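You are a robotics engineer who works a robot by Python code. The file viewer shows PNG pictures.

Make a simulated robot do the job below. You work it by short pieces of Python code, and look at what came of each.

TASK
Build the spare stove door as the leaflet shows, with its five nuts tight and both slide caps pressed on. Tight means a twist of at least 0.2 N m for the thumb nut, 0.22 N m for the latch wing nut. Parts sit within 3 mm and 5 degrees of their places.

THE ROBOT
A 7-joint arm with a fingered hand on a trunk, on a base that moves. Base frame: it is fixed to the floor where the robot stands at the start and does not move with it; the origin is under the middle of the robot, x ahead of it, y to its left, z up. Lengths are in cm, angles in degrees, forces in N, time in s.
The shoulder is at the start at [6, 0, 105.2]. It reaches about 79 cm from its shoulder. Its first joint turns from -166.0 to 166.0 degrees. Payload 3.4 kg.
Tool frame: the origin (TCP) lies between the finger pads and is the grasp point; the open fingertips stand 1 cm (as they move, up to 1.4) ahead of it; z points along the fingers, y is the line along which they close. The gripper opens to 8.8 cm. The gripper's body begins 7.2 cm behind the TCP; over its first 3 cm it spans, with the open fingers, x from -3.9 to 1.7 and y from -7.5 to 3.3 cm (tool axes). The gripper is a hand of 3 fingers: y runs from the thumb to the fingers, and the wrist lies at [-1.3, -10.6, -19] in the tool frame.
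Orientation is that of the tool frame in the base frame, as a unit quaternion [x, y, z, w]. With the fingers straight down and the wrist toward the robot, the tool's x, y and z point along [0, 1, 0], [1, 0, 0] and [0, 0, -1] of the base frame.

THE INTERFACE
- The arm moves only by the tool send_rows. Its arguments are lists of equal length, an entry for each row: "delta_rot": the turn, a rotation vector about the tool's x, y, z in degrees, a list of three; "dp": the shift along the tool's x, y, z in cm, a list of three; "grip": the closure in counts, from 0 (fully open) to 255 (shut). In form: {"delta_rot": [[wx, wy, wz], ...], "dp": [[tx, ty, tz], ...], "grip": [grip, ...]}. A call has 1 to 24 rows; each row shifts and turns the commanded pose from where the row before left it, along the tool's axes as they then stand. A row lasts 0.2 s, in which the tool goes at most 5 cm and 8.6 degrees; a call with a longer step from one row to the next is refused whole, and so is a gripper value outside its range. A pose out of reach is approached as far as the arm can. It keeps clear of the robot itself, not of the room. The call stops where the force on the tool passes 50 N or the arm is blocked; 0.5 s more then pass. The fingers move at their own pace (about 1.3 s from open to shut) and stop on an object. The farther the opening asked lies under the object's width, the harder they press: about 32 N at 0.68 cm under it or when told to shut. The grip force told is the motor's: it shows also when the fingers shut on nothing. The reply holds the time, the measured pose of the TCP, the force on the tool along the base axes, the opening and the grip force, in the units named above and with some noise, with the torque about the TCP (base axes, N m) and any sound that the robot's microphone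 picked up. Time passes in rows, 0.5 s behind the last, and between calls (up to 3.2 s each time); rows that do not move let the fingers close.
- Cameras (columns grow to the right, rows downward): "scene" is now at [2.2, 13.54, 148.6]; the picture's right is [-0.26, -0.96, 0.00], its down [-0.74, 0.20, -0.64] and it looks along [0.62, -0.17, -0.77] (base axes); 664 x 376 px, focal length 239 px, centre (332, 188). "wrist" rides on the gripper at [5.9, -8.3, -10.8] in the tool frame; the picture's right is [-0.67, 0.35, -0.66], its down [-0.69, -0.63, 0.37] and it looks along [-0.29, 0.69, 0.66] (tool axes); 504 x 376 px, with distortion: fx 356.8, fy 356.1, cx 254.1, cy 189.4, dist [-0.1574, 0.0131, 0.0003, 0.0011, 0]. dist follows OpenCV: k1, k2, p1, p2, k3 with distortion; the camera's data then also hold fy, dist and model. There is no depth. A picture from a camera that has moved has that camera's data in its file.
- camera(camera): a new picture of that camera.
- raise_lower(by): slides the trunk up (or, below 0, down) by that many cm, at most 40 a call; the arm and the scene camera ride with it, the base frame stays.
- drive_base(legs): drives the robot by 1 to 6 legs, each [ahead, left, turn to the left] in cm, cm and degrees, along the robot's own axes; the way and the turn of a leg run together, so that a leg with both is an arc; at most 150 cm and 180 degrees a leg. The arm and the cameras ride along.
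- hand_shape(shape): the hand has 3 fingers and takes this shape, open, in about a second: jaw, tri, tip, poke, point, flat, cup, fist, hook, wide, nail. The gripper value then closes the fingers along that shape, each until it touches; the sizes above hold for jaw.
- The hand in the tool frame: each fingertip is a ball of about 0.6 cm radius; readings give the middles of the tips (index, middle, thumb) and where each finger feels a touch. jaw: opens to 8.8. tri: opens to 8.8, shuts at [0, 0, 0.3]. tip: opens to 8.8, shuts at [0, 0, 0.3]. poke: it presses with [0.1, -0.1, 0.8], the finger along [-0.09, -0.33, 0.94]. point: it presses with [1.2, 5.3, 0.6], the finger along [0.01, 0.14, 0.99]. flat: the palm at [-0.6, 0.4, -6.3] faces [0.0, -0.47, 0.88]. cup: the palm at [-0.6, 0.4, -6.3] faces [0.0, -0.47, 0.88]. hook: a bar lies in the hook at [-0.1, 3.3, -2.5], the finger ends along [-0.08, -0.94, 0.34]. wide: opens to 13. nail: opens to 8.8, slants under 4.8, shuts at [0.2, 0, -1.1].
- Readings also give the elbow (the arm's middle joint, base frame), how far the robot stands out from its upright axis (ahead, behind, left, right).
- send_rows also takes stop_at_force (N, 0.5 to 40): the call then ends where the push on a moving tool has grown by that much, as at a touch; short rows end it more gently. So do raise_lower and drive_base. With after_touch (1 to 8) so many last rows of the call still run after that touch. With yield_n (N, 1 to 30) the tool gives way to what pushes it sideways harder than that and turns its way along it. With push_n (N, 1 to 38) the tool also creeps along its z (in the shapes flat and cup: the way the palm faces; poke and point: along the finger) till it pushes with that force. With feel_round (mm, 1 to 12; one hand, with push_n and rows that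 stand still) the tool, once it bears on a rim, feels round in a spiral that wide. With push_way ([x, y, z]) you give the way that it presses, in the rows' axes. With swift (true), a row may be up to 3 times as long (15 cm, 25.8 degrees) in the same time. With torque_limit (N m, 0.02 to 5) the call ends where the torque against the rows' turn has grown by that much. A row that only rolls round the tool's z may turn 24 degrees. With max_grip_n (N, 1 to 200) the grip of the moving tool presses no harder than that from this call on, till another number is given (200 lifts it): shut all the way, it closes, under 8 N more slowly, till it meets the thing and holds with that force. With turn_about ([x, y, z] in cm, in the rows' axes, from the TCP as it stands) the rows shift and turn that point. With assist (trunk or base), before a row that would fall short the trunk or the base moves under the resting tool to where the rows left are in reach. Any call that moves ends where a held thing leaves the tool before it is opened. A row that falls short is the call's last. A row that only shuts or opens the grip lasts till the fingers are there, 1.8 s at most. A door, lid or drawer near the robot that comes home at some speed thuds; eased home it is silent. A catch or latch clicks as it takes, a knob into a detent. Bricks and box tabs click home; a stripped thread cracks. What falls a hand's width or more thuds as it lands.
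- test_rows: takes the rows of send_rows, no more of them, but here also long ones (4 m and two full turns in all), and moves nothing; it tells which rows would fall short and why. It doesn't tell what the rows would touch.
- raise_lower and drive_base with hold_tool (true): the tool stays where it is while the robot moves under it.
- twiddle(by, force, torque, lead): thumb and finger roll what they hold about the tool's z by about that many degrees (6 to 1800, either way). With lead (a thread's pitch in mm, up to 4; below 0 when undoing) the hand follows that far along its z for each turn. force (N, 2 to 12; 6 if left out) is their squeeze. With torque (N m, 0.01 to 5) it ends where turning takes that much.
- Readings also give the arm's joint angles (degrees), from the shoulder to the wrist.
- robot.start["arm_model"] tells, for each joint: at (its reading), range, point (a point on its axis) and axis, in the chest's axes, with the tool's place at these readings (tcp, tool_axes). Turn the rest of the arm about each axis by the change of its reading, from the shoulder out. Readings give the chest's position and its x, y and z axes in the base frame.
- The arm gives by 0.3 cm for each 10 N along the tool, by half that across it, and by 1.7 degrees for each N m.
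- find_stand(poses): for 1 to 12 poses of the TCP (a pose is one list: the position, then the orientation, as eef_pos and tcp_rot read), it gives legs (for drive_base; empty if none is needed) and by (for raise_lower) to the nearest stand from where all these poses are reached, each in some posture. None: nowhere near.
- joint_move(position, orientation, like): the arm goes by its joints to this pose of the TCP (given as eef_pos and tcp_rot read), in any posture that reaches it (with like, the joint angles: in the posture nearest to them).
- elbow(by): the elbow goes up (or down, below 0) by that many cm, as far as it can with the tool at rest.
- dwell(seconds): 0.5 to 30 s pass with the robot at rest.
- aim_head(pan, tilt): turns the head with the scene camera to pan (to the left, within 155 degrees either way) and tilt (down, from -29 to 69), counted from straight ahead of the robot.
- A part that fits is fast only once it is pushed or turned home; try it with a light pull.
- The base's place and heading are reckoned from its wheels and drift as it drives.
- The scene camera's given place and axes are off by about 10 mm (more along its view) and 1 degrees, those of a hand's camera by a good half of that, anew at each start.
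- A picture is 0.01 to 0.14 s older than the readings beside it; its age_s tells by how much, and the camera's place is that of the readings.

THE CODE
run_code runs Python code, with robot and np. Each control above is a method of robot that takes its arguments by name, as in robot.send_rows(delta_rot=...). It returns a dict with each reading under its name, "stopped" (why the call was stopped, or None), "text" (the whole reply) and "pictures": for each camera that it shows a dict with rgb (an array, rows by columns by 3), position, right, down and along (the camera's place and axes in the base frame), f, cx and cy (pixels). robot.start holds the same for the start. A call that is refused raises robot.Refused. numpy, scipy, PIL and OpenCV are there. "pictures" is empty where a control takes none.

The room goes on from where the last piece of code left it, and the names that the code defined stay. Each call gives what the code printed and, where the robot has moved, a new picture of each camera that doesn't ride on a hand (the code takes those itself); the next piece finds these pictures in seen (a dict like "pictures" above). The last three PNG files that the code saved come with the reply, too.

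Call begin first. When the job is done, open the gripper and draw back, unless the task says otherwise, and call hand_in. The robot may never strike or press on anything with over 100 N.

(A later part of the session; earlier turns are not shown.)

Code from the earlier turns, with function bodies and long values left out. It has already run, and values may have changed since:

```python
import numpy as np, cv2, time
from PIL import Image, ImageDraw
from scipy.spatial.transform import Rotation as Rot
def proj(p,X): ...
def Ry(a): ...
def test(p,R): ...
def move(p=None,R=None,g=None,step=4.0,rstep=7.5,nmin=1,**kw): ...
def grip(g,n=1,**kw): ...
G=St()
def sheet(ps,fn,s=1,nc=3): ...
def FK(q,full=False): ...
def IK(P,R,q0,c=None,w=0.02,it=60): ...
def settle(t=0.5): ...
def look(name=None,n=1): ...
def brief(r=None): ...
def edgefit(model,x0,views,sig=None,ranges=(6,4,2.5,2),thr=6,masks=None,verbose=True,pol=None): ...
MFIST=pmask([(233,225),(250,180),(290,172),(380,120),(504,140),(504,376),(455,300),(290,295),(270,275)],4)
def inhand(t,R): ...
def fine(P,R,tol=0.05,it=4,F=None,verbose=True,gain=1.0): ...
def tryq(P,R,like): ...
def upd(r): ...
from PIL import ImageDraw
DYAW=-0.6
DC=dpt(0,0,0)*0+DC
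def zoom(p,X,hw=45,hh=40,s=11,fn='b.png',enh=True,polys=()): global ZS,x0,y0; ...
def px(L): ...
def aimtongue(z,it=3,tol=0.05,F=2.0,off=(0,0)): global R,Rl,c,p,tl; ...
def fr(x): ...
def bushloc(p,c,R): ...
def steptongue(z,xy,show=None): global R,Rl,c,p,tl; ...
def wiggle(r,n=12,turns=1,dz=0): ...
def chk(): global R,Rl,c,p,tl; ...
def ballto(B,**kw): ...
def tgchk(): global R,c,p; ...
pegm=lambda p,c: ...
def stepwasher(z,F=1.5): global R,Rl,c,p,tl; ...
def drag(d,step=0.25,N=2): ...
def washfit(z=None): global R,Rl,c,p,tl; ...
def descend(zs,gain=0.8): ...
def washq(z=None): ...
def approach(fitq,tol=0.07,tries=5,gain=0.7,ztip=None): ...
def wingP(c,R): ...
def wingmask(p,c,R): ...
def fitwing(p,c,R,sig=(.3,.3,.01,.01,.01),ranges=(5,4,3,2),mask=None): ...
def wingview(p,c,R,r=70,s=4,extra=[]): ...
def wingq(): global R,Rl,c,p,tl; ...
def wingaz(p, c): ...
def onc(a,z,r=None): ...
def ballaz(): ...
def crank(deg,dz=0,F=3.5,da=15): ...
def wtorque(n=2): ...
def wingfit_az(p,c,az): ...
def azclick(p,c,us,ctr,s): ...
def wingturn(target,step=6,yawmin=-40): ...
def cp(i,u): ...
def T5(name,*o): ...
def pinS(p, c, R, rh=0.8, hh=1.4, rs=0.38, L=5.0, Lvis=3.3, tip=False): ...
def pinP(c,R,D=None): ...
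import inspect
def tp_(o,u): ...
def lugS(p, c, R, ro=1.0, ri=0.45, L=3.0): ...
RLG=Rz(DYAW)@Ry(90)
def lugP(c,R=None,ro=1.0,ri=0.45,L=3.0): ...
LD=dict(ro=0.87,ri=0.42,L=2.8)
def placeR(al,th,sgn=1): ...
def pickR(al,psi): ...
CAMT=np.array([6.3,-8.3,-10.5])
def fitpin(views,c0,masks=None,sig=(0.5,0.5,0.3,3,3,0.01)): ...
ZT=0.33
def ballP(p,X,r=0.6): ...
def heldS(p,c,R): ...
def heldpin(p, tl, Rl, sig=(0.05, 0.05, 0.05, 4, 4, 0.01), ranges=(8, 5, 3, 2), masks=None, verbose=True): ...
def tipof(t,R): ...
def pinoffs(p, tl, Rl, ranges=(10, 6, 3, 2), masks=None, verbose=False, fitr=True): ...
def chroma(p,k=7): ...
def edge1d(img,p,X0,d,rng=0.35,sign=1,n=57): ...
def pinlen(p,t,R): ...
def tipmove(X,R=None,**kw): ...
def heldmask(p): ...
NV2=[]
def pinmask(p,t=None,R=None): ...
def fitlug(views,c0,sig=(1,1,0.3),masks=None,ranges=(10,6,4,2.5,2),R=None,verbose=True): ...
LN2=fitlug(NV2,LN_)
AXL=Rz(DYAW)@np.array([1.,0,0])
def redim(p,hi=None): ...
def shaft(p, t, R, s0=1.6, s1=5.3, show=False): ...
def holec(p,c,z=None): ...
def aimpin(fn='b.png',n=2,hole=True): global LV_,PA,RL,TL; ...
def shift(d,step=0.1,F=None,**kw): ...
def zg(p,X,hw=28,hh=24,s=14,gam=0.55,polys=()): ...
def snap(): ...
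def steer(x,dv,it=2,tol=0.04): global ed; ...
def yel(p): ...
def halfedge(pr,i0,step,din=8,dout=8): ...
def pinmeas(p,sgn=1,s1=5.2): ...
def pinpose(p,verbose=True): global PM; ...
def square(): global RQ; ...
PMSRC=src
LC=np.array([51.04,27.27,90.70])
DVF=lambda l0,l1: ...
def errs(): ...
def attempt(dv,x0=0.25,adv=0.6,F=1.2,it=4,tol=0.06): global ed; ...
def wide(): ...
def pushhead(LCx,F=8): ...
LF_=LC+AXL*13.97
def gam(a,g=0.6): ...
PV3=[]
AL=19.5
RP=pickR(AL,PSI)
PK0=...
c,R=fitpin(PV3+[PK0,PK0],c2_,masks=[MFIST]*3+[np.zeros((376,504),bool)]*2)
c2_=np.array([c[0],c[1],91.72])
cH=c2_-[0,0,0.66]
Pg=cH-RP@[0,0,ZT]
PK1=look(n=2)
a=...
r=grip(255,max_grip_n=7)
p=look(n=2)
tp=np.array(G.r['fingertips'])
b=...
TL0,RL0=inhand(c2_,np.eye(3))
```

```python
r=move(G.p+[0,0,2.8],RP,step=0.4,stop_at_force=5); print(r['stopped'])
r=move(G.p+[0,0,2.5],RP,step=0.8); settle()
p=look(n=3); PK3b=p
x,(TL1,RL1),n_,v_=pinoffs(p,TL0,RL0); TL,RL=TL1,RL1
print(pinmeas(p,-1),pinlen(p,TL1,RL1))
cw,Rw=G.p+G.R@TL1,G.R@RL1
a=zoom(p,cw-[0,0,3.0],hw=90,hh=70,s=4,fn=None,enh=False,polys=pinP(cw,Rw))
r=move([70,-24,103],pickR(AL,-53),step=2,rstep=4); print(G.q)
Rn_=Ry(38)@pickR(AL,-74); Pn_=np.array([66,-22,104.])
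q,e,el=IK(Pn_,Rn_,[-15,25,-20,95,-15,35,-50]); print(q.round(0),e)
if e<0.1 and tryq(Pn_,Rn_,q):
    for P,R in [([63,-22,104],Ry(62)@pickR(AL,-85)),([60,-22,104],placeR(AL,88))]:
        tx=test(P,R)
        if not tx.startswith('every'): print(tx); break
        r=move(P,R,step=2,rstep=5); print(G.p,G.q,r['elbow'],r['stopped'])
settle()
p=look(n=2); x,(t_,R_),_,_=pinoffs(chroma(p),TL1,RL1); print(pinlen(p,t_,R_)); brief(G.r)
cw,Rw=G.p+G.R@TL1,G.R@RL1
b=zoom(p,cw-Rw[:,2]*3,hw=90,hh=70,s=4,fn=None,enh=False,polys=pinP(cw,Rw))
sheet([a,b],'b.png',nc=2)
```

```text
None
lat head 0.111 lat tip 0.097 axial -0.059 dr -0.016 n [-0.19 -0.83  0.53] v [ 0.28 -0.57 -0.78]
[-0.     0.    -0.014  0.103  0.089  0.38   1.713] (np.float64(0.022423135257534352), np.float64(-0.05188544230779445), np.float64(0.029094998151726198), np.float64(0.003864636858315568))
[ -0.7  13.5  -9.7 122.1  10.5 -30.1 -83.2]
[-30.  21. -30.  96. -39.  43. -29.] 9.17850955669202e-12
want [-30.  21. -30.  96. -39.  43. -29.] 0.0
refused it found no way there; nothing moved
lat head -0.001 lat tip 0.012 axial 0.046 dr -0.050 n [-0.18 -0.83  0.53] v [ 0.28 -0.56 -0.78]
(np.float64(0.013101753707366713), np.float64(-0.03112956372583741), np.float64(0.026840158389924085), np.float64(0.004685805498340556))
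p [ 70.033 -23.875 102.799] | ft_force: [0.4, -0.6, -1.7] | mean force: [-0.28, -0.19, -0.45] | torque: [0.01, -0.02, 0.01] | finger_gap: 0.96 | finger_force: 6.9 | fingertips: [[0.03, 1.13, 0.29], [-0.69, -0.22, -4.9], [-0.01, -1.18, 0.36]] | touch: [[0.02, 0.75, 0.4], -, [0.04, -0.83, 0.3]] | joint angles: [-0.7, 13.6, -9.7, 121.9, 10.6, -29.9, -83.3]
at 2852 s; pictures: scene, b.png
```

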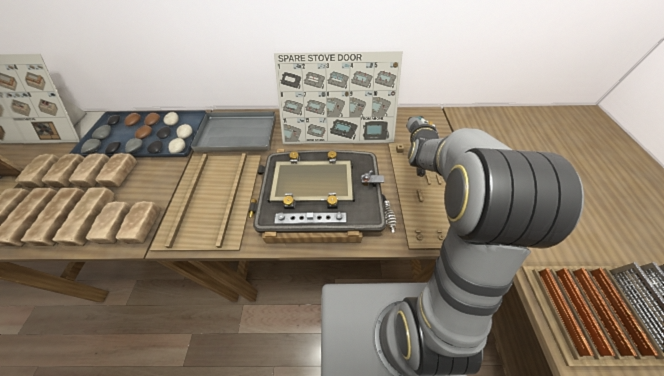

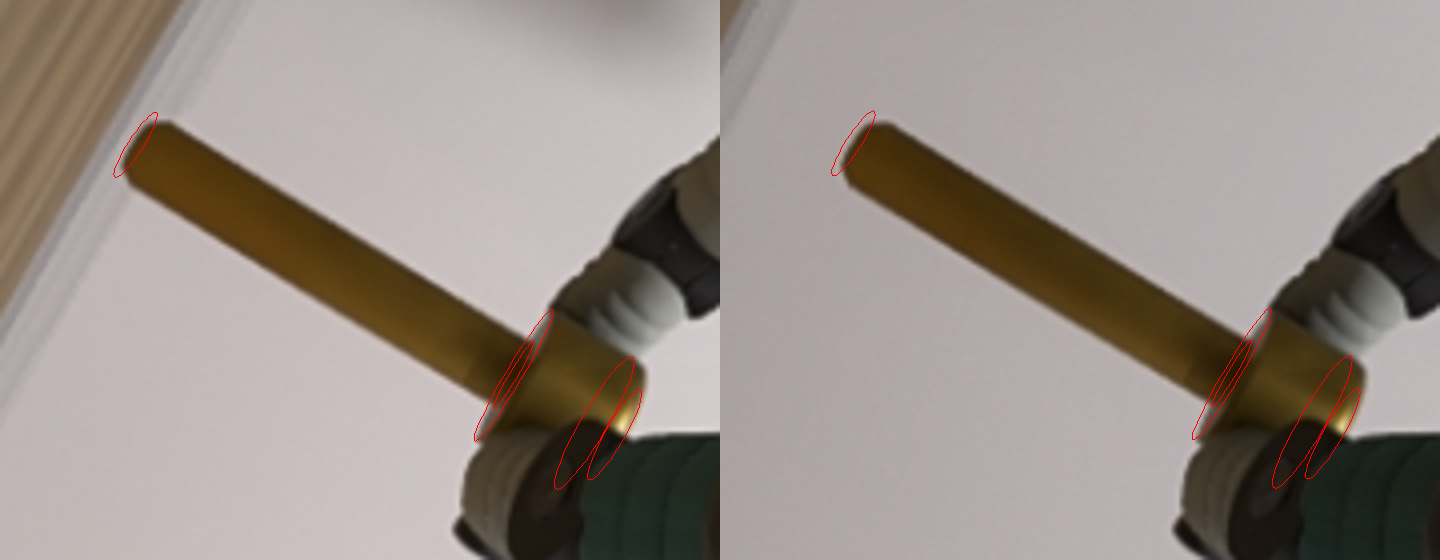

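```python
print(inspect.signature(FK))
q0=G.q.copy(); q1=np.array([-22,22,-22,96,-25,42,-42.])
for s in (0.0,0.33,0.66,1.0):
    o=FK(q0+(q1-q0)*s); print(s,[np.round(a,2) for a in o[:1]],(-o[1]@RL1[:,2]).round(2),o[1][:,1].round(2))
for s in (0.33,0.66,1.0):
    qq=q0+(q1-q0)*s; o=FK(qq)
    if o[0][2]<101: print('low'); break
    if not tryq(o[0],o[1],qq): break
```

```text
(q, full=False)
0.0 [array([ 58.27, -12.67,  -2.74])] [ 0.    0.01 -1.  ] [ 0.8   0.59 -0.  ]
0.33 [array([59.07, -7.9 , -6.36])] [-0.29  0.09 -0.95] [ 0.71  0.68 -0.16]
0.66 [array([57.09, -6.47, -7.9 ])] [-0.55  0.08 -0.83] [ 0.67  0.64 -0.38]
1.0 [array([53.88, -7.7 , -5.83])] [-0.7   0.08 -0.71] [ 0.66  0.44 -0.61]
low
at 2852 s; pictures: none, as the robot has not moved
```

```python
Ra=G.R.copy(); Rb=Ry(38)@pickR(AL,-74); Pa=G.p.copy(); Pb=np.array([66,-22,105.])
q0=G.q.copy(); q1=np.array([-25,21,-25,96,-30,43,-36.])
CHP=np.array(G.r['chest position']); CHA=np.array(G.r['chest axes']).T
for s in (0.33,0.66,1.0):
    qq=q0+(q1-q0)*s; o=FK(qq); R=CHA@o[1]; P=Pa+(Pb-Pa)*s+[0,0,1]
    if not tryq(P,R,qq): break
else:
    for P,R in [([63,-22,105],Ry(62)@pickR(AL,-85)),([60,-22,104],placeR(AL,88))]:
        tx=test(P,R)
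        if not tx.startswith('every'): print(tx); break
        r=move(P,R,step=2,rstep=5); print(G.p,G.q,r['elbow'],r['stopped'])
settle()
p=look(n=2); x,(t_,R_),_,_=pinoffs(chroma(p),TL1,RL1); print(pinlen(p,t_,R_)); brief(G.r)
cw,Rw=G.p+G.R@TL1,G.R@RL1
zoom(p,cw-Rw[:,2]*3,hw=90,hh=70,s=6,fn='b.png',enh=False,polys=pinP(cw,Rw));
```

```text
want [ 37.   8.  26. 114.   7.   2. -87.] 0.04
p [ 68.819 -23.207 104.553] | ft_force: [-0.4, -0.9, -0.3] | torque: [-0.01, -0.01, 0.03] | finger_gap: 0.96 | finger_force: 7.1 | fingertips: [[0.03, 1.13, 0.29], [-0.69, -0.22, -4.9], [-0.01, -1.18, 0.36]] | touch: [[0.05, 0.78, 0.33], -, [0.06, -0.79, 0.22]] | joint angles: [39.2, 8.5, 29.2, 113.3, -2.9, 2.3, -77.4]
want [ -9.  10. -18. 101.  -6.  28. -69.] 0.0
p [ 67.465 -22.667 105.293] | ft_force: [-0.2, -0.1, -0.2] | torque: [0.01, 0.01, -0.02] | finger_gap: 0.96 | finger_force: 6.4 | fingertips: [[0.03, 1.13, 0.29], [-0.69, -0.22, -4.9], [-0.01, -1.18, 0.36]] | touch: [[0.01, 0.78, 0.4], -, [-0.01, -0.83, 0.36]] | joint angles: [-2.9, 10.5, -11.5, 100.9, -8.6, 27.8, -67.2]
want [-22.  19. -25.  90. -27.  48. -44.] 0.0
p [ 66.1   -22.063 106.014] | ft_force: [0.1, 0.4, -0.2] | torque: [0.0, 0.0, -0.05] | finger_gap: 0.96 | finger_force: 7.8 | fingertips: [[0.03, 1.13, 0.29], [-0.69, -0.22, -4.9], [-0.01, -1.18, 0.36]] | touch: [[0.05, 0.79, 0.41], -, [0.06, -0.74, 0.28]] | joint angles: [-20.4, 18.7, -23.3, 90.2, -27.1, 48.0, -43.9]
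[ 63.113 -21.918 105.039] [-24.1  33.  -24.4  77.8 -33.1  72.9 -45.2] [33.76, -6.23, 125.45] None
[ 59.784 -21.944 104.025] [-20.3  43.4 -21.5  68.3 -31.4  93.  -63.6] [36.82, -5.84, 122.19] None
lat head -0.063 lat tip -0.025 axial -0.011 dr -0.028 n [-0.18 -0.83  0.53] v [ 0.28 -0.56 -0.78]
(np.float64(0.04049586079225108), np.float64(-0.03137778337148562), np.float64(0.012850247149928802), np.float64(0.009098067209242333))
p [ 59.749 -21.926 104.014] | ft_force: [0.2, -0.2, -0.5] | mean force: [-0.24, 0.31, -0.2] | torque: [-0.03, -0.02, -0.04] | finger_gap: 1.09 | finger_force: 6.6 | fingertips: [[-0.04, 1.15, 0.4], [-0.69, -0.22, -4.9], [0.0, -1.12, 0.23]] | touch: [[-0.03, 0.92, 0.4], -, [-0.03, -0.63, 0.19]] | joint angles: [-20.3, 43.4, -21.5, 68.3, -31.3, 93.1, -63.6]
at 2861 s; pictures: scene, b.png
```

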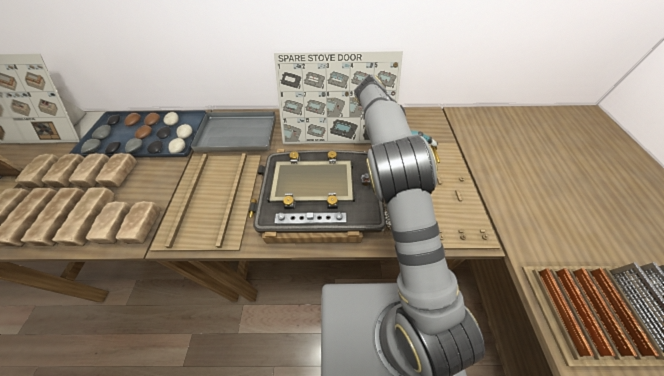

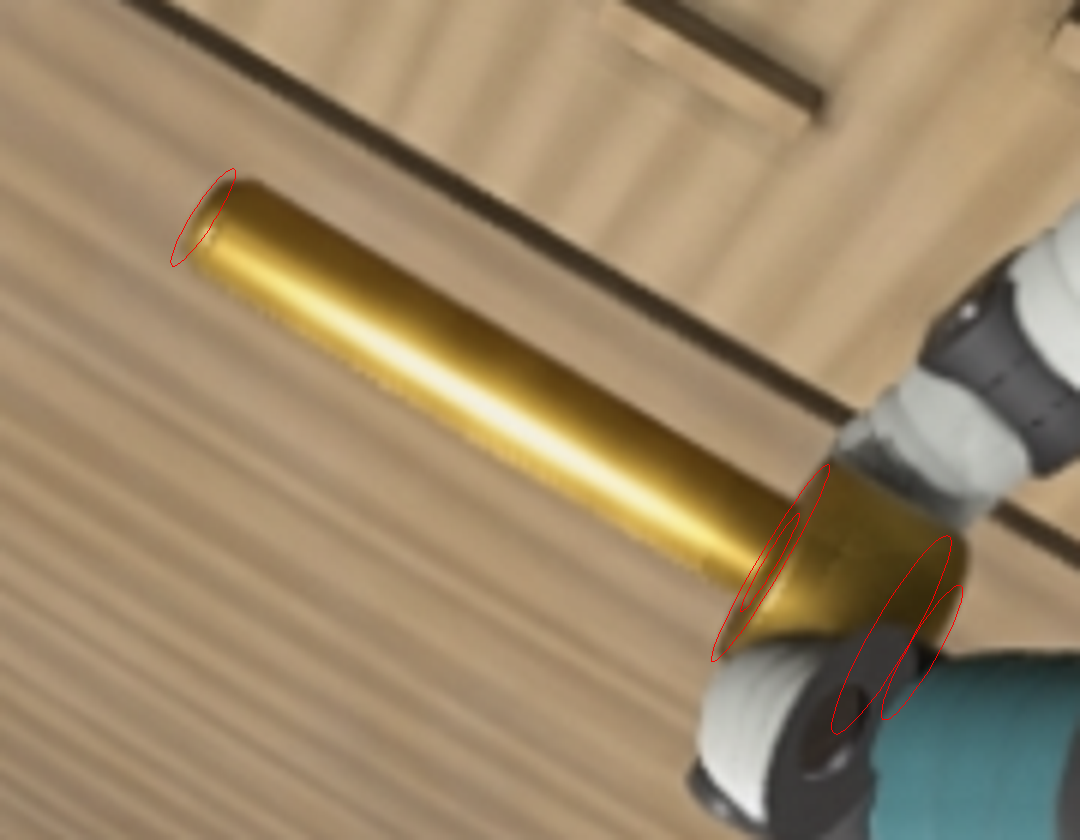

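```python
r=move([55,-16,103],placeR(AL,88),step=2)
r=upd(robot.raise_lower(by=3.5)); print(r['chest position'])
r=upd(robot.drive_base(legs=[[0,33.5,0],[4,0,0]])); print(r['robot x, y, heading'],r['chest position'],r['stopped']); brief(r)
settle(); p=look(n=2)
im=Image.fromarray(gam(p['rgb'],0.7)); d=ImageDraw.Draw(im); cx_=G.r['chest position'][0]
d.line([tuple(u) for u in proj(p,np.array([[37.1,y,85.0] for y in np.linspace(5,30,12)]))],fill=(255,0,0))
for z_,col in [(92.5,(0,255,0)),(81,(0,255,255))]:
    d.line([tuple(u) for u in proj(p,np.array([[cx_+16,y,z_] for y in np.linspace(10,32,12)]))],fill=col)
im.resize((1008,752),Image.BICUBIC).save('a.png')
```

```text
(chest moved) [-0.131  0.06   3.298]
[11.53, -11.82, 108.83]
(chest moved) [ 3.61 34.32 -0.04]
[15.04, 22.55, 0.9] [15.14, 22.5, 108.79] None
p [ 58.636  18.134 106.478] | ft_force: [-0.6, 0.6, -0.3] | torque: [0.02, -0.02, 0.02] | finger_gap: 1.08 | finger_force: 6.6 | fingertips: [[-0.04, 1.15, 0.4], [-0.69, -0.22, -4.9], [0.01, -1.28, 0.21]] | touch: [[0.03, 0.83, 0.3], -, [-0.04, -0.64, 0.17]] | joint angles: [-29.8, 35.9, -20.8, 82.2, -30.4, 93.5, -53.7]
at 2867 s; pictures: scene, a.png
```

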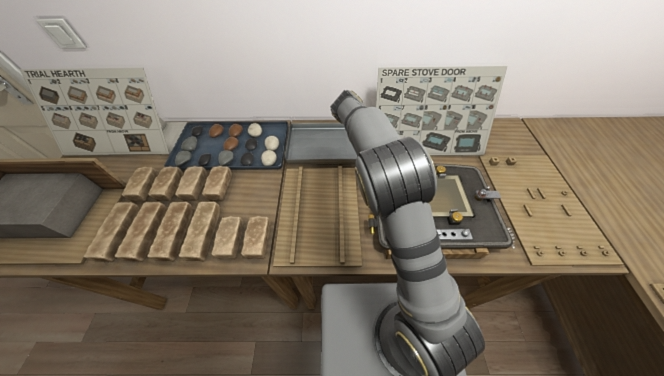

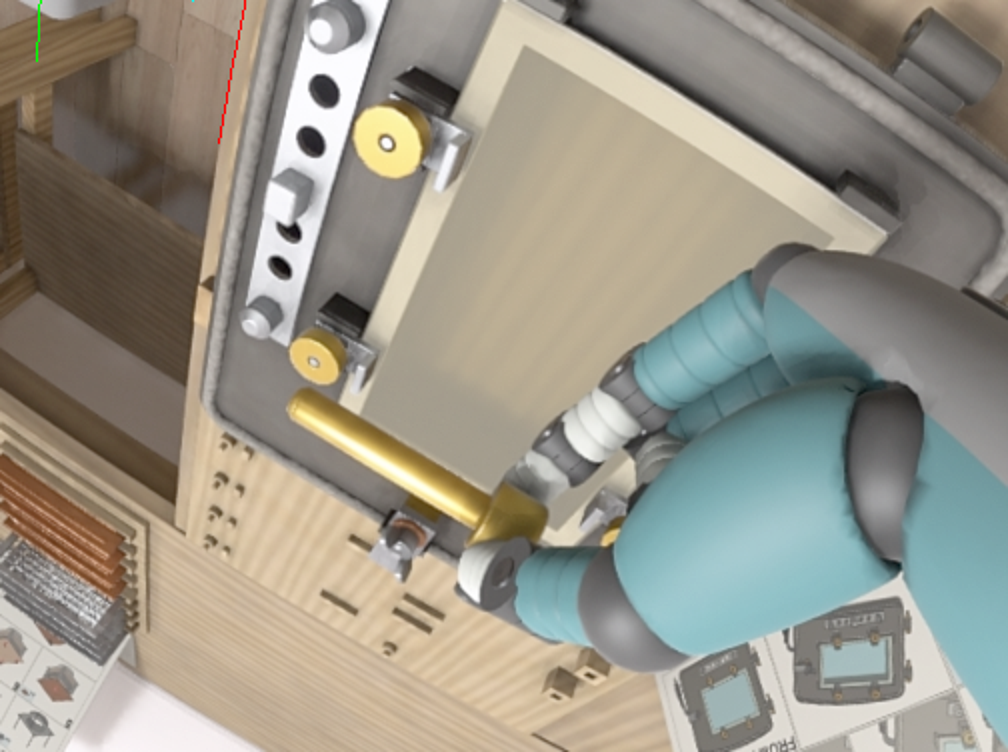

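```python
r=upd(robot.drive_base(legs=[[3.6,0,0]])); print(r['robot x, y, heading'],r['chest position'],r['stopped'],r['text'].split('\n')[-1])
RQ=placeR(AL,72)
LFc=LF_.copy(); NV3=[]
print(test([66,28,100],RQ)); r=move([66,28,100],RQ,step=3)
for d,th in [((0.8,-1,4),60),((1.0,3,4),72),((2.2,1.2,1.0),72)]:
    R=placeR(AL,th); P=LFc+d-R@tipof(TL,RL); tx=test(P,R)
    if not tx.startswith('every'): print(tx); continue
    r=move(P,R,step=1.5,rstep=4,stop_at_force=5); settle(); NV3.append(look(n=2)); print(G.p,G.q,r['stopped'])
sheet(NV3,'a.png',nc=2,s=1.5)
```

```text
(chest moved) [3.62  0.047 0.05 ]
[18.62, 22.06, 0.9] [18.74, 22.54, 108.84] None head pan, tilt: [0.1, 55.0]
every row is in reach
fingertips at the last pose, as now bent (base frame): [[65.8, 28.0, 98.9], [68.2, 32.1, 101.6], [65.8, 27.5, 101.1]]
[70.967 26.222 94.883] [-16.4  62.4  -8.3  43.5  -8.9  94.6 -61.4] None
would fall short: row 1 (row 1: the arm is stretched; short by 0.9 cm and 3.0 degrees; no clear posture reaches the last pose from here; it does with the base 10.0 cm ahead and 0.0 to the left; it does with the tool turned by [28.0, -10.0, -3.0] degrees about the base axes; with assist the robot looks for a place from which the rows are in reach)
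fingertips at the last pose, as now bent (base frame): [[71.3, 30.4, 93.5], [73.8, 34.5, 96.2], [71.3, 29.8, 95.7]]
would fall short: row 1 (row 1: the arm is stretched; short by 1.4 cm and 4.0 degrees; no clear posture reaches the last pose from here; it does with the base 10.0 cm ahead and 0.0 to the left; it does with the tool turned by [20.0, -13.0, 18.0] degrees about the base axes; with assist the robot looks for a place from which the rows are in reach)
fingertips at the last pose, as now bent (base frame): [[72.5, 28.6, 90.5], [75.0, 32.7, 93.2], [72.5, 28.0, 92.7]]
at 2875 s; pictures: scene, a.png
```

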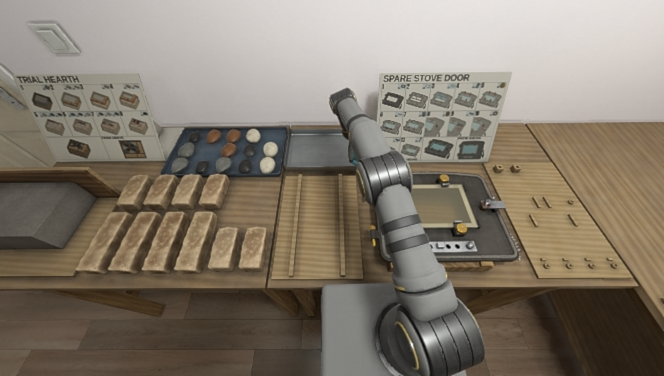

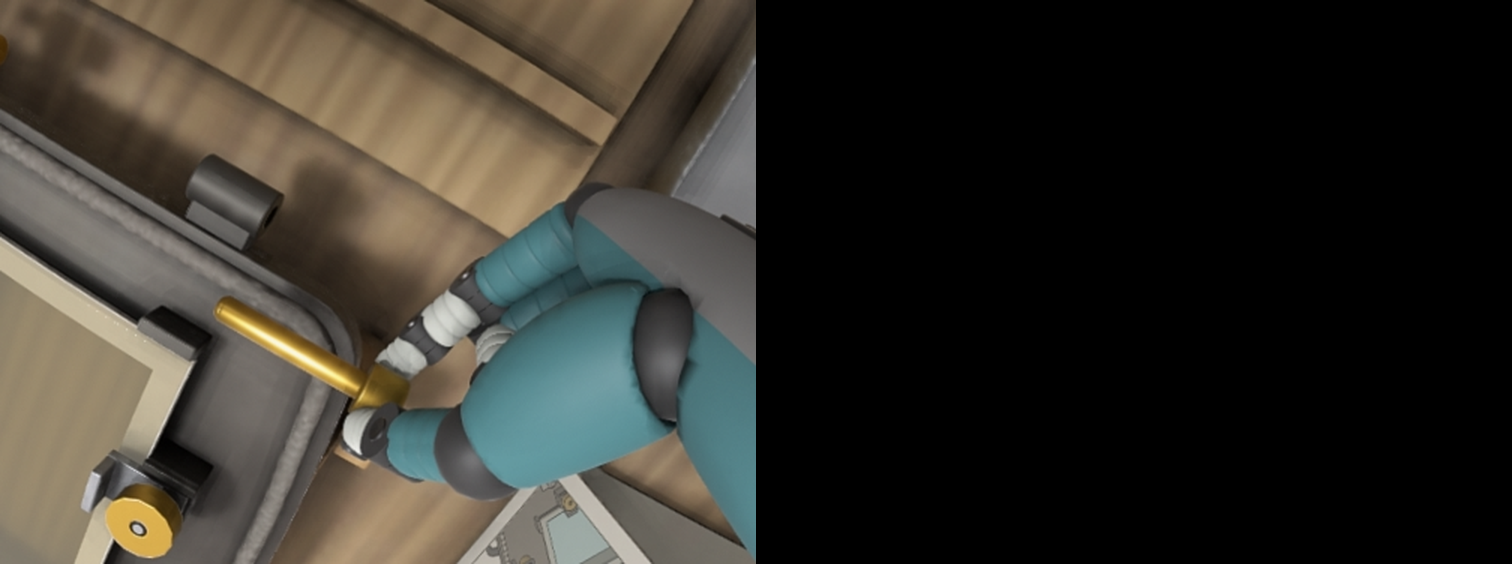

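```python
LF1=fitlug(NV3,LFc,sig=(1,1,0.001)); print(LF1)
for th in (58,62,66,70):
    R=placeR(AL,th); P=LF1+[0.9,0.2,0.2]-R@tipof(TL,RL); q,e,_=IK(P,R,G.q); print(th,q.round(0),round(e,2),test(P,R)[:60])
for d,th in [((-1.5,3.5,3.5),75),((1.2,0.8,1.0),62)]:
    R=placeR(AL,th); P=LF1+d-R@tipof(TL,RL); tx=test(P,R)
    if not tx.startswith('every'): print(tx[:100]); continue
    if d[0]>0: move(LF1+[1.0,1.0,3.5]-R@tipof(TL,RL),R,step=1.5,rstep=4,stop_at_force=5)
    r=move(P,R,step=1.2,rstep=4,stop_at_force=4); settle(); NV3.append(look(n=2)); print(G.p,G.q,r['stopped'])
for p in NV3: print(fitlug([p],LF1,sig=(1,1,0.001),verbose=False))
LF2=fitlug(NV3,LF1); print(LF2)
sheet([zoom(p,LF2-[1.0,0,0],s=6,fn=None,polys=lugP(LF2,**LD)) for p in NV3],'b.png')
Image.fromarray(gam(NV3[-1]['rgb'],0.75)).resize((1008,752),Image.BICUBIC).save('a.png')
```

```text
fit [-0.23, -0.32, -0.0] n 59 med 0.85 inl 34
[64.781 26.799 90.7  ]
58 [-16.  66.  -7.  44.  -8.  90. -60.] 0.0 every row is in reach
fingertips at the last pose, as now be
62 [-18.  68.  -9.  42. -10.  92. -59.] 0.0 every row is in reach
fingertips at the last pose, as now be
66 [-19.  71. -10.  38. -11.  94. -57.] 0.0 every row is in reach
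fingertips at the last pose, as now be
70 [-21.  74. -11.  35. -13.  97. -56.] 0.0 every row is in reach
fingertips at the last pose, as now be
[68.71  30.557 94.068] [-26.7  69.1 -12.1  39.3 -15.1 101.  -51.1] None
[71.473 27.813 91.944] [-18.   70.1  -8.1  35.7 -10.   95.9 -58.9] None
[64.781 26.799 90.7  ]
[64.778 26.856 90.7  ]
[64.706 26.744 90.7  ]
fit [-0.03, -0.01, -0.08] n 138 med 0.8 inl 77
[64.754 26.786 90.619]
at 2884 s; pictures: scene, b.png, a.png
```

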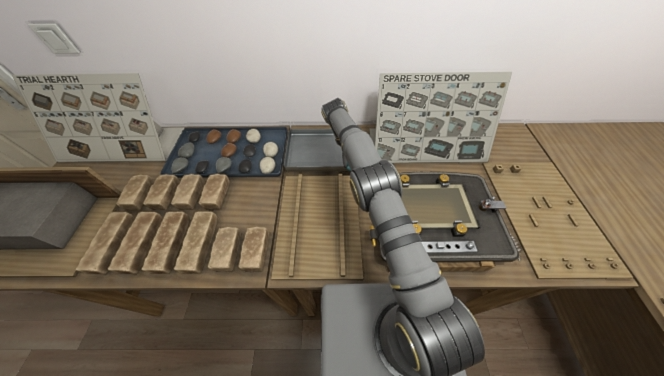

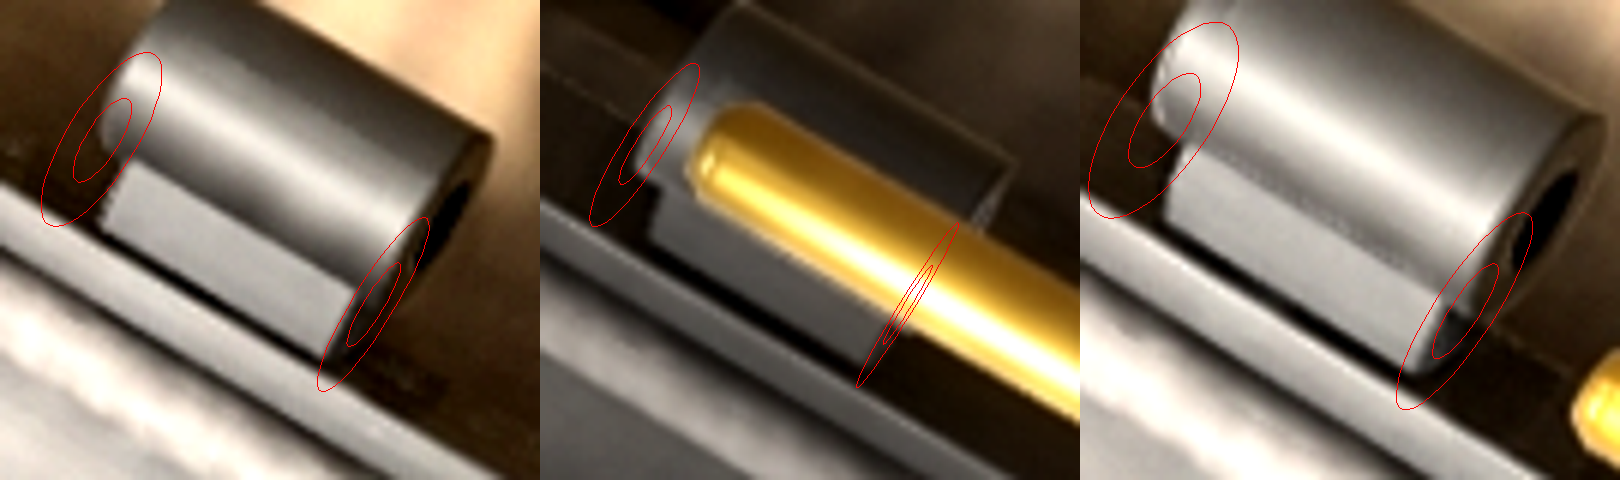

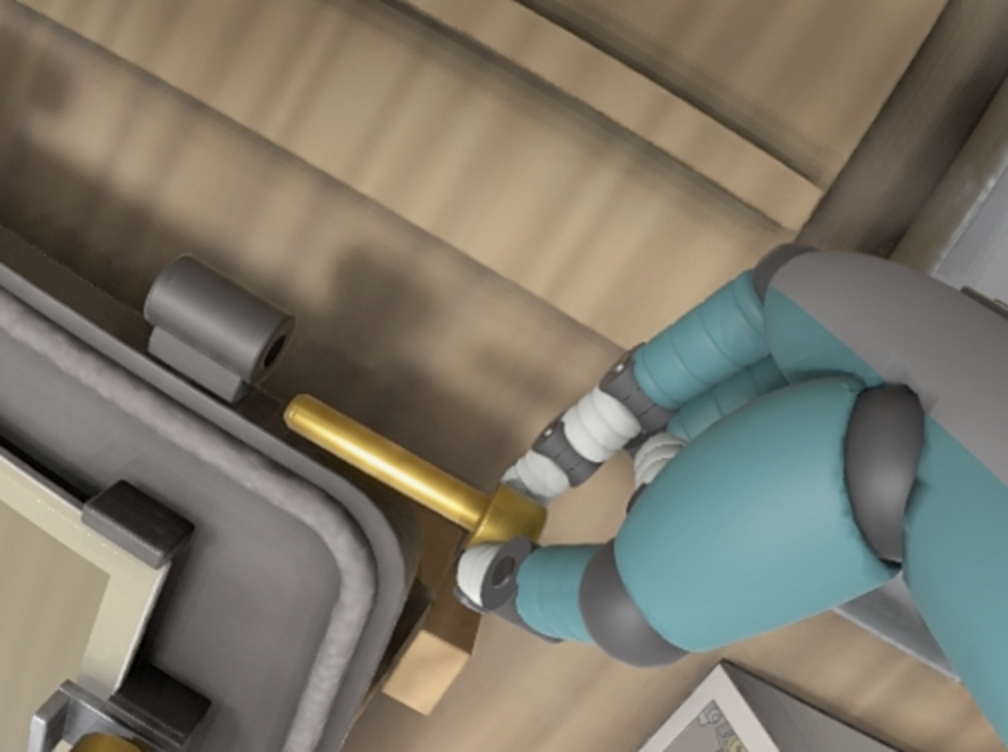

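```python
g0=np.array([65.0,28.0,90.7])
for p in NV3: print(fitlug([p],g0,sig=(1,1,0.001),verbose=False,ranges=(6,4,2.5,2)), holec(p,g0)[0])
LF2=fitlug(NV3,g0,ranges=(6,4,2.5,2)); print(LF2)
sheet([zoom(p,LF2-[1.0,0,0],s=6,fn=None,polys=lugP(LF2,**LD)) for p in NV3],'b.png')
DCs,DYs=DC.copy(),DYAW
```

```text
[64.969 27.714 90.7  ] [64.977 27.717 90.7  ]
[64.982 27.709 90.7  ] [65.036 28.604 90.7  ]
[65.016 27.77  90.7  ] [65.027 27.785 90.7  ]
fit [-0.06, -0.33, -0.19] n 167 med 0.41 inl 135
[64.939 27.669 90.511]
at 2884 s; pictures: b.png
```

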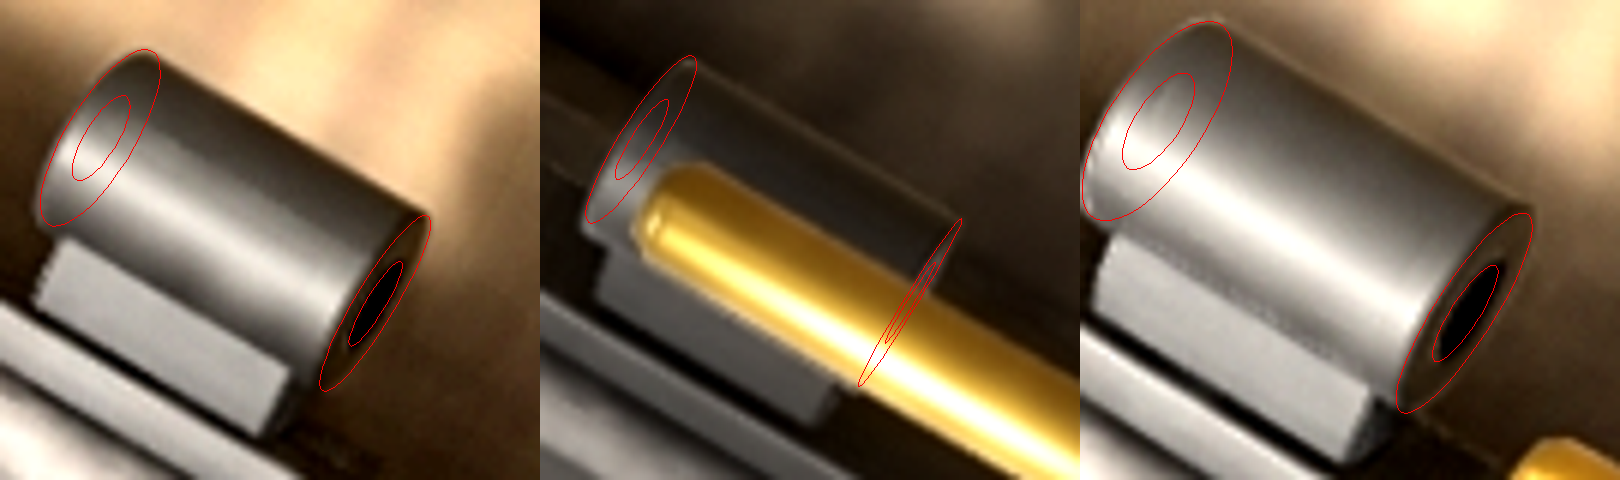

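```python
LF2=np.array([65.0,27.75,90.62]); R=placeR(AL,72)
move(G.p+[-1,0,4],G.R,step=2)
for d in [(-0.5,-4.5,7.5),(-5,0,6),(-3.5,7.5,1.5)]:
    P=LF2+d-R@tipof(TL,RL); tx=test(P,R)
    if not tx.startswith('every'): print(tx[:100]); continue
    if d[2]<3: move(P+[0,0,3],R,step=2,rstep=4)
    r=move(P,R,step=1.5,rstep=4,stop_at_force=4); settle(); NV3.append(look(n=2)); print(G.p,G.q,r['stopped'])
def fitlug2(views,c0):
    m=lambda x,k: lugS(views[k],c0+x[:3],RLG@Rot.from_rotvec([x[5],0,0],degrees=True).as_matrix(),0.88+x[3],0.39,2.81+x[4])
    x=edgefit(m,np.zeros(6),views,sig=(1,1,1,.2,.2,1),ranges=(6,4,2.5,2),thr=8,masks=[pinmask(p) for p in views]); return c0+x[:3],x[3:]
for p in NV3: print(fitlug([p],LF2,sig=(1,1,0.001),verbose=False,ranges=(6,4,2.5,2)),(p['position']-LF2).round(1))
LF3,xx=fitlug2(NV3,LF2); print(LF3,xx)
print('near lug, same method',fitlug2(NV2,LN2))
sheet([zoom(p,LF3-[1.0,0,0],s=6,fn=None,polys=lugP(LF3,**LD)) for p in NV3],'b.png')
```

```text
[69.834 23.496 98.153] [-19.7  58.7 -12.5  49.1 -16.5  96.7 -59.3] None
[65.354 27.683 96.646] [-26.6  50.9 -11.2  65.9 -16.   90.8 -50.7] None
[66.796 35.405 92.078] [-29.9  69.8  -8.1  39.8 -13.5 100.1 -46.1] None
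[64.95  27.691 90.62 ] [ 3.6  4.7 17.5]
[64.96  27.647 90.62 ] [ 1.4 12.3 14.5]
[64.987 27.731 90.62 ] [ 4.1  6.8 14.3]
[64.979 27.681 90.62 ] [ 2.5  4.6 19.2]
[64.998 27.698 90.62 ] [-2.   8.8 17.6]
[64.975 27.787 90.62 ] [-0.6 16.5 13.1]
fit [-0.03, -0.02, 0.06, -0.03, -0.04, -0.64] n 320 med 0.32 inl 266
[64.966 27.731 90.677] [-0.031 -0.039 -0.643]
fit [-0.05, -0.05, -0.16, 0.04, 0.01, -1.4] n 204 med 0.28 inl 174
near lug, same method (array([50.99 , 27.201, 90.586]), array([ 0.044,  0.007, -1.403]))
at 2897 s; pictures: scene, b.png
```

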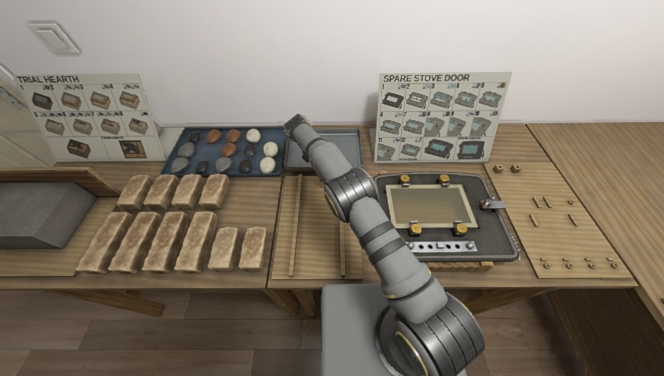

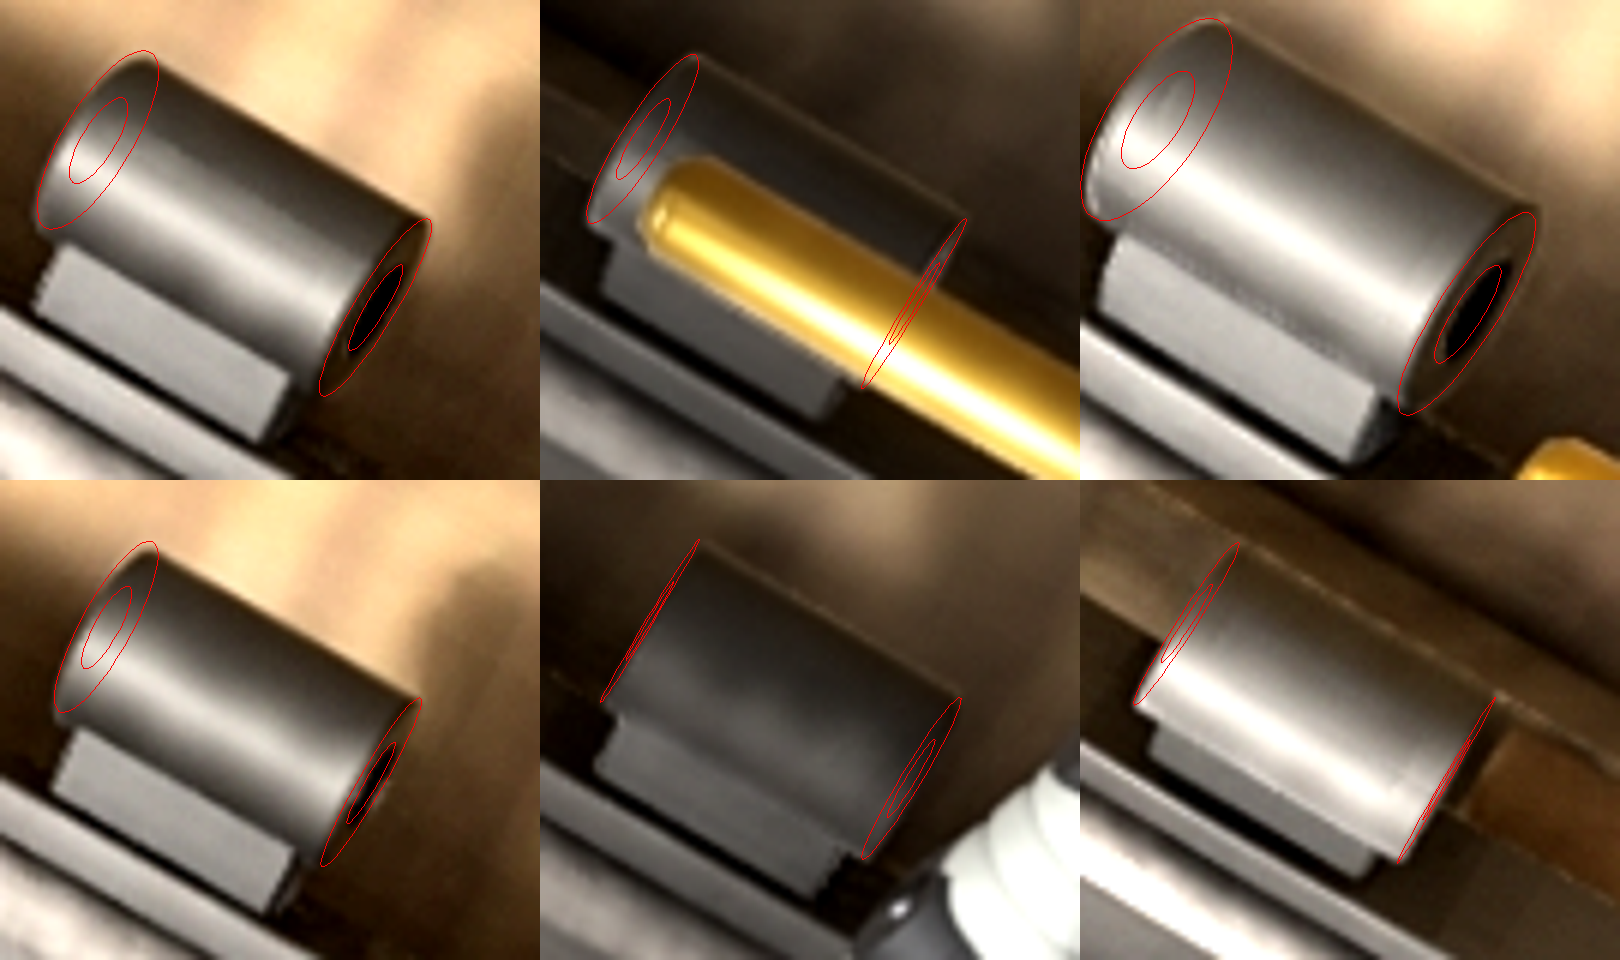

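```python
LCN=LC.copy(); LC=np.array([65.0,27.75,90.64]); RQ=placeR(AL,65)
a=RL1[:,2]; vt=CAMT-(TL1-0.68*a); vt-=a*(vt@a); vt/=np.linalg.norm(vt); nt=np.cross(a,vt); VW=RQ@vt; NW=RQ@nt
DVF=None
for d in [(0.0,2.4,2.0),(0.9,0.5,0.5)]:
    P=LC+d-RQ@tipof(TL,RL); tx=test(P,RQ)
    if not tx.startswith('every'): print(tx[:100]); break
    r=move(P,RQ,step=1.0,rstep=3,stop_at_force=3); print(r['stopped'],G.q)
settle(); ed=aimpin()
```

```text
None [-21.4  69.9  -7.2  35.7 -12.1  98.4 -54.6]
None [-19.   72.4  -7.4  33.5 -12.3  97.2 -56.6]
meas [-0.02  0.17 -0.01  0.29  0.28  0.4   1.44] dv 1.40 | tip along y -0.92, pivot -1.07
lug [64.986 27.737 90.64 ] tip-hole [1.4  1.08 1.86] n 0.01 v 2.14 yaw -6.3 pitch(tip up) 14.0 tcp [71.236 28.411 91.311] F [-0.41, 0.23, -0.45]
at 2903 s; pictures: scene, b.png
```

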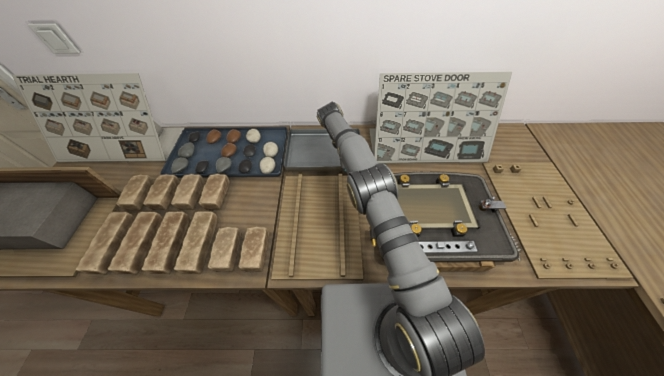

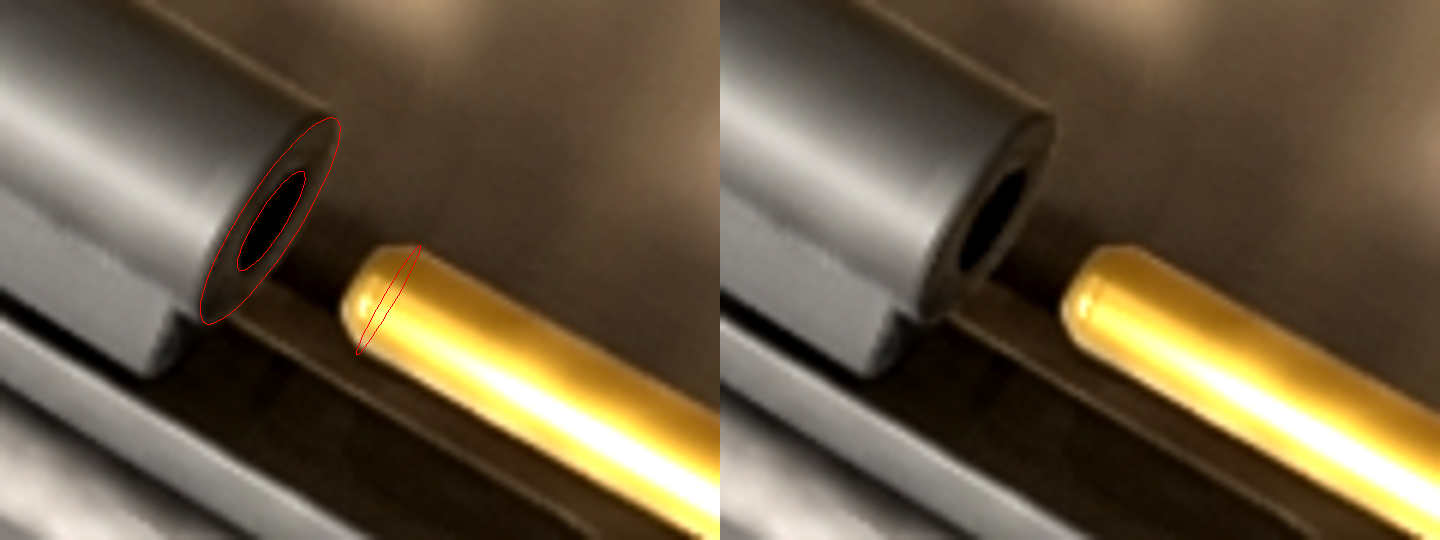

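```python
def refP(p): return pinP(np.array(p['tcp'])+np.array(p['Rt'])@TL1,np.array(p['Rt'])@RL1)
def refX(p,s): return np.array(p['tcp'])+np.array(p['Rt'])@(TL1-RL1[:,2]*s)
p=look(n=5); PC=p
ims=[]
for q in (PK3b,p):
    ims+= [zg(q,refX(q,5.4),hw=26,hh=22,s=14,gam=0.7,polys=refP(q)),zg(q,refX(q,0.7),hw=26,hh=22,s=14,gam=0.7,polys=refP(q))]
sheet(ims,'b.png',nc=2)
print(pinmeas(PK3b,-1),pinmeas(p,1),pinmeas(p,-1)[3]); brief(G.r)
```

```text
[-0.     0.    -0.014  0.103  0.089  0.38   1.713] [-0.016  0.172 -0.011  0.287  0.276  0.399  1.427] -0.04179621413436075
p [71.227 28.448 91.3  ] | ft_force: [-0.3, 0.2, -0.4] | mean force: [0.17, 0.27, -0.23] | torque: [-0.02, 0.02, 0.02] | finger_gap: 0.95 | finger_force: 7.4 | fingertips: [[-0.04, 1.15, 0.4], [-0.69, -0.22, -4.9], [-0.01, -1.24, 0.33]] | touch: [[0.0, 0.76, 0.36], -, [-0.01, -0.71, 0.28]] | joint angles: [-19.0, 72.4, -7.3, 33.4, -12.3, 97.2, -56.7]
at 2903 s; pictures: scene, b.png
```

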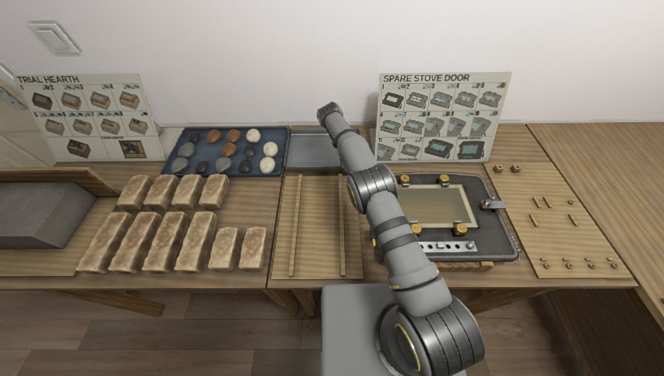

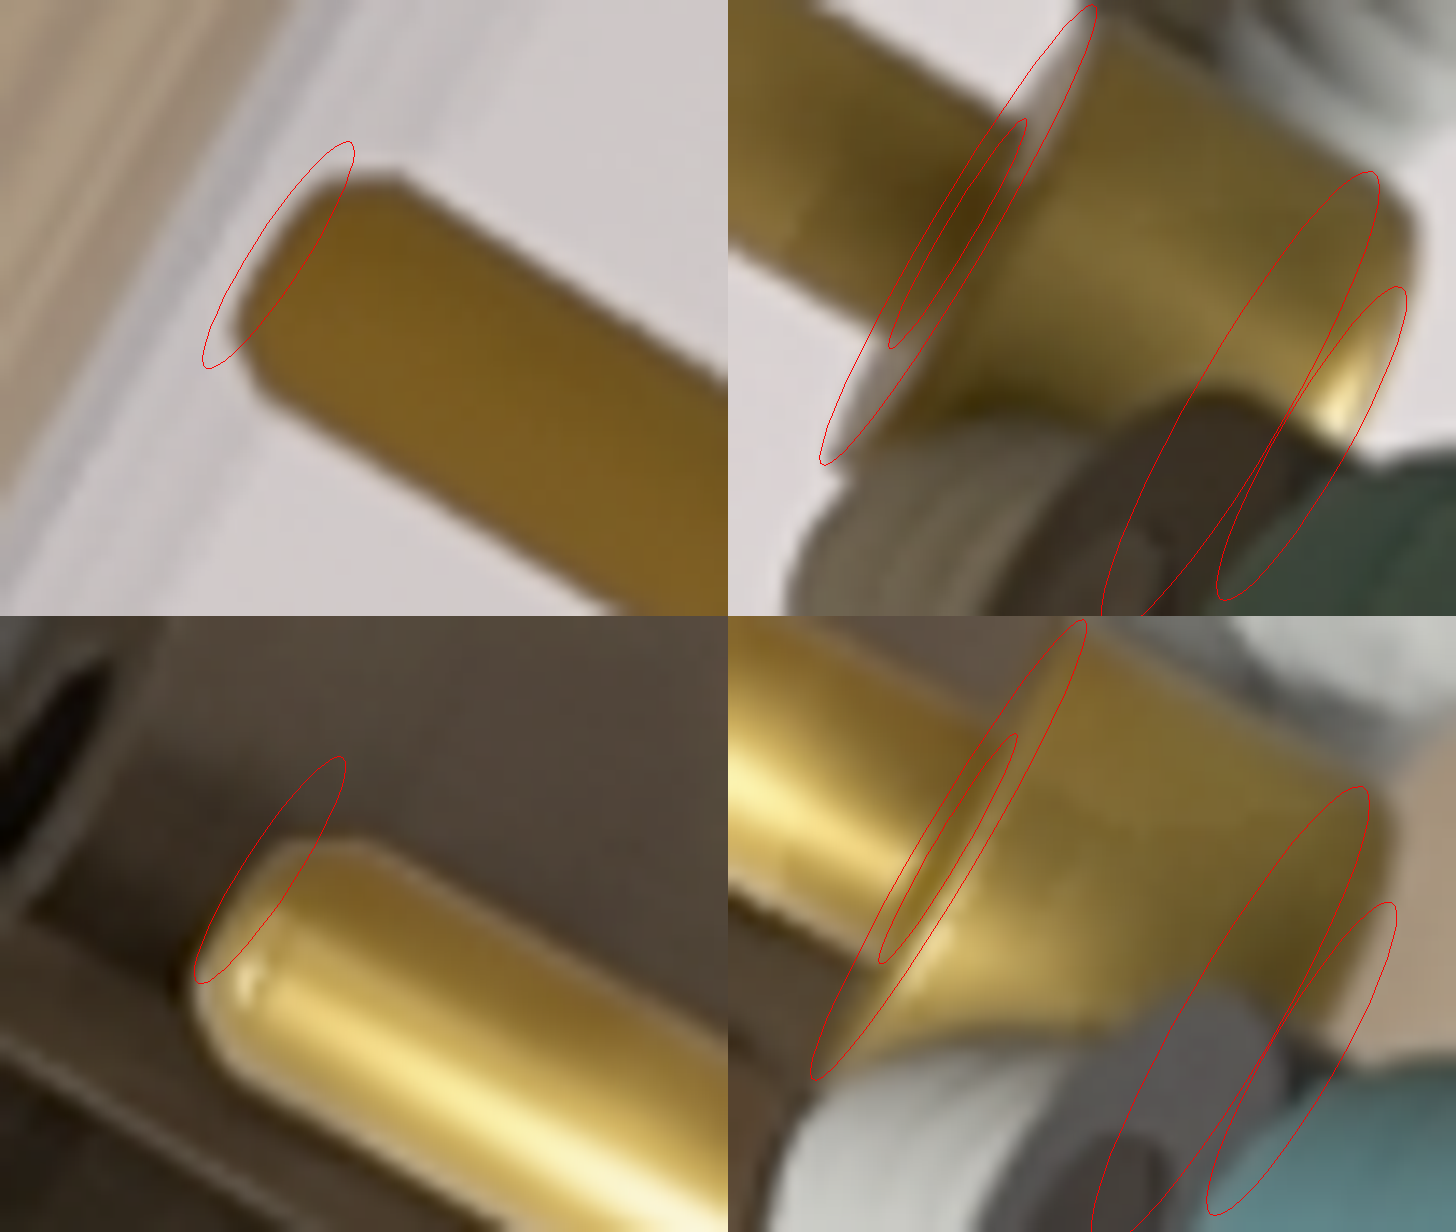

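```python
src=PMSRC.replace("def end(X0s,d):","def end(X0s,d,auto=False):").replace("g=-np.gradient(gaussian_filter(I,1.5))","g=-np.gradient(gaussian_filter(I,1.5))*(np.sign(I[35:50].mean()-I[72:85].mean()) if auto else 1)").replace("(-0.45,-0.35,-0.25,-0.15)],a)","(-0.45,-0.35,-0.25,-0.15)],a,True)")
PMSRC=src; exec(src)
PIV=0.38; LC=np.array([64.99,27.74,90.64])
DVF=lambda l0,l1: -0.56*((0.56*PIV-l1)/0.83)-0.82*PIV
ims=[]
ed=aimpin(None)
en,ev=errs(); r=shift(AXL*(0.6-ed[0])-NW*en+VW*(0.08-ev),step=0.2,F=2); print(r['stopped']); settle(); ed=aimpin()
```

```text
meas [-0.02  0.17 -0.01  0.02  0.    0.4   1.43] dv -0.34 | tip along y 0.04, pivot 0.38
lug [64.982 27.775 90.64 ] tip-hole [0.96 0.21 0.4 ] n 0.02 v 0.45 yaw 3.6 pitch(tip up) -2.4 tcp [71.227 28.447 91.299] F [-0.1, 0.15, -0.18]
None
meas [-0.03  0.16 -0.04  0.02 -0.01  0.4   1.43] dv -0.35 | tip along y 0.06, pivot 0.38
lug [64.961 27.785 90.64 ] tip-hole [0.63 0.08 0.06] n -0.04 v 0.09 yaw 3.6 pitch(tip up) -2.4 tcp [70.869 28.323 90.971] F [-0.23, -0.05, -0.41]
at 2906 s; pictures: scene, b.png
```

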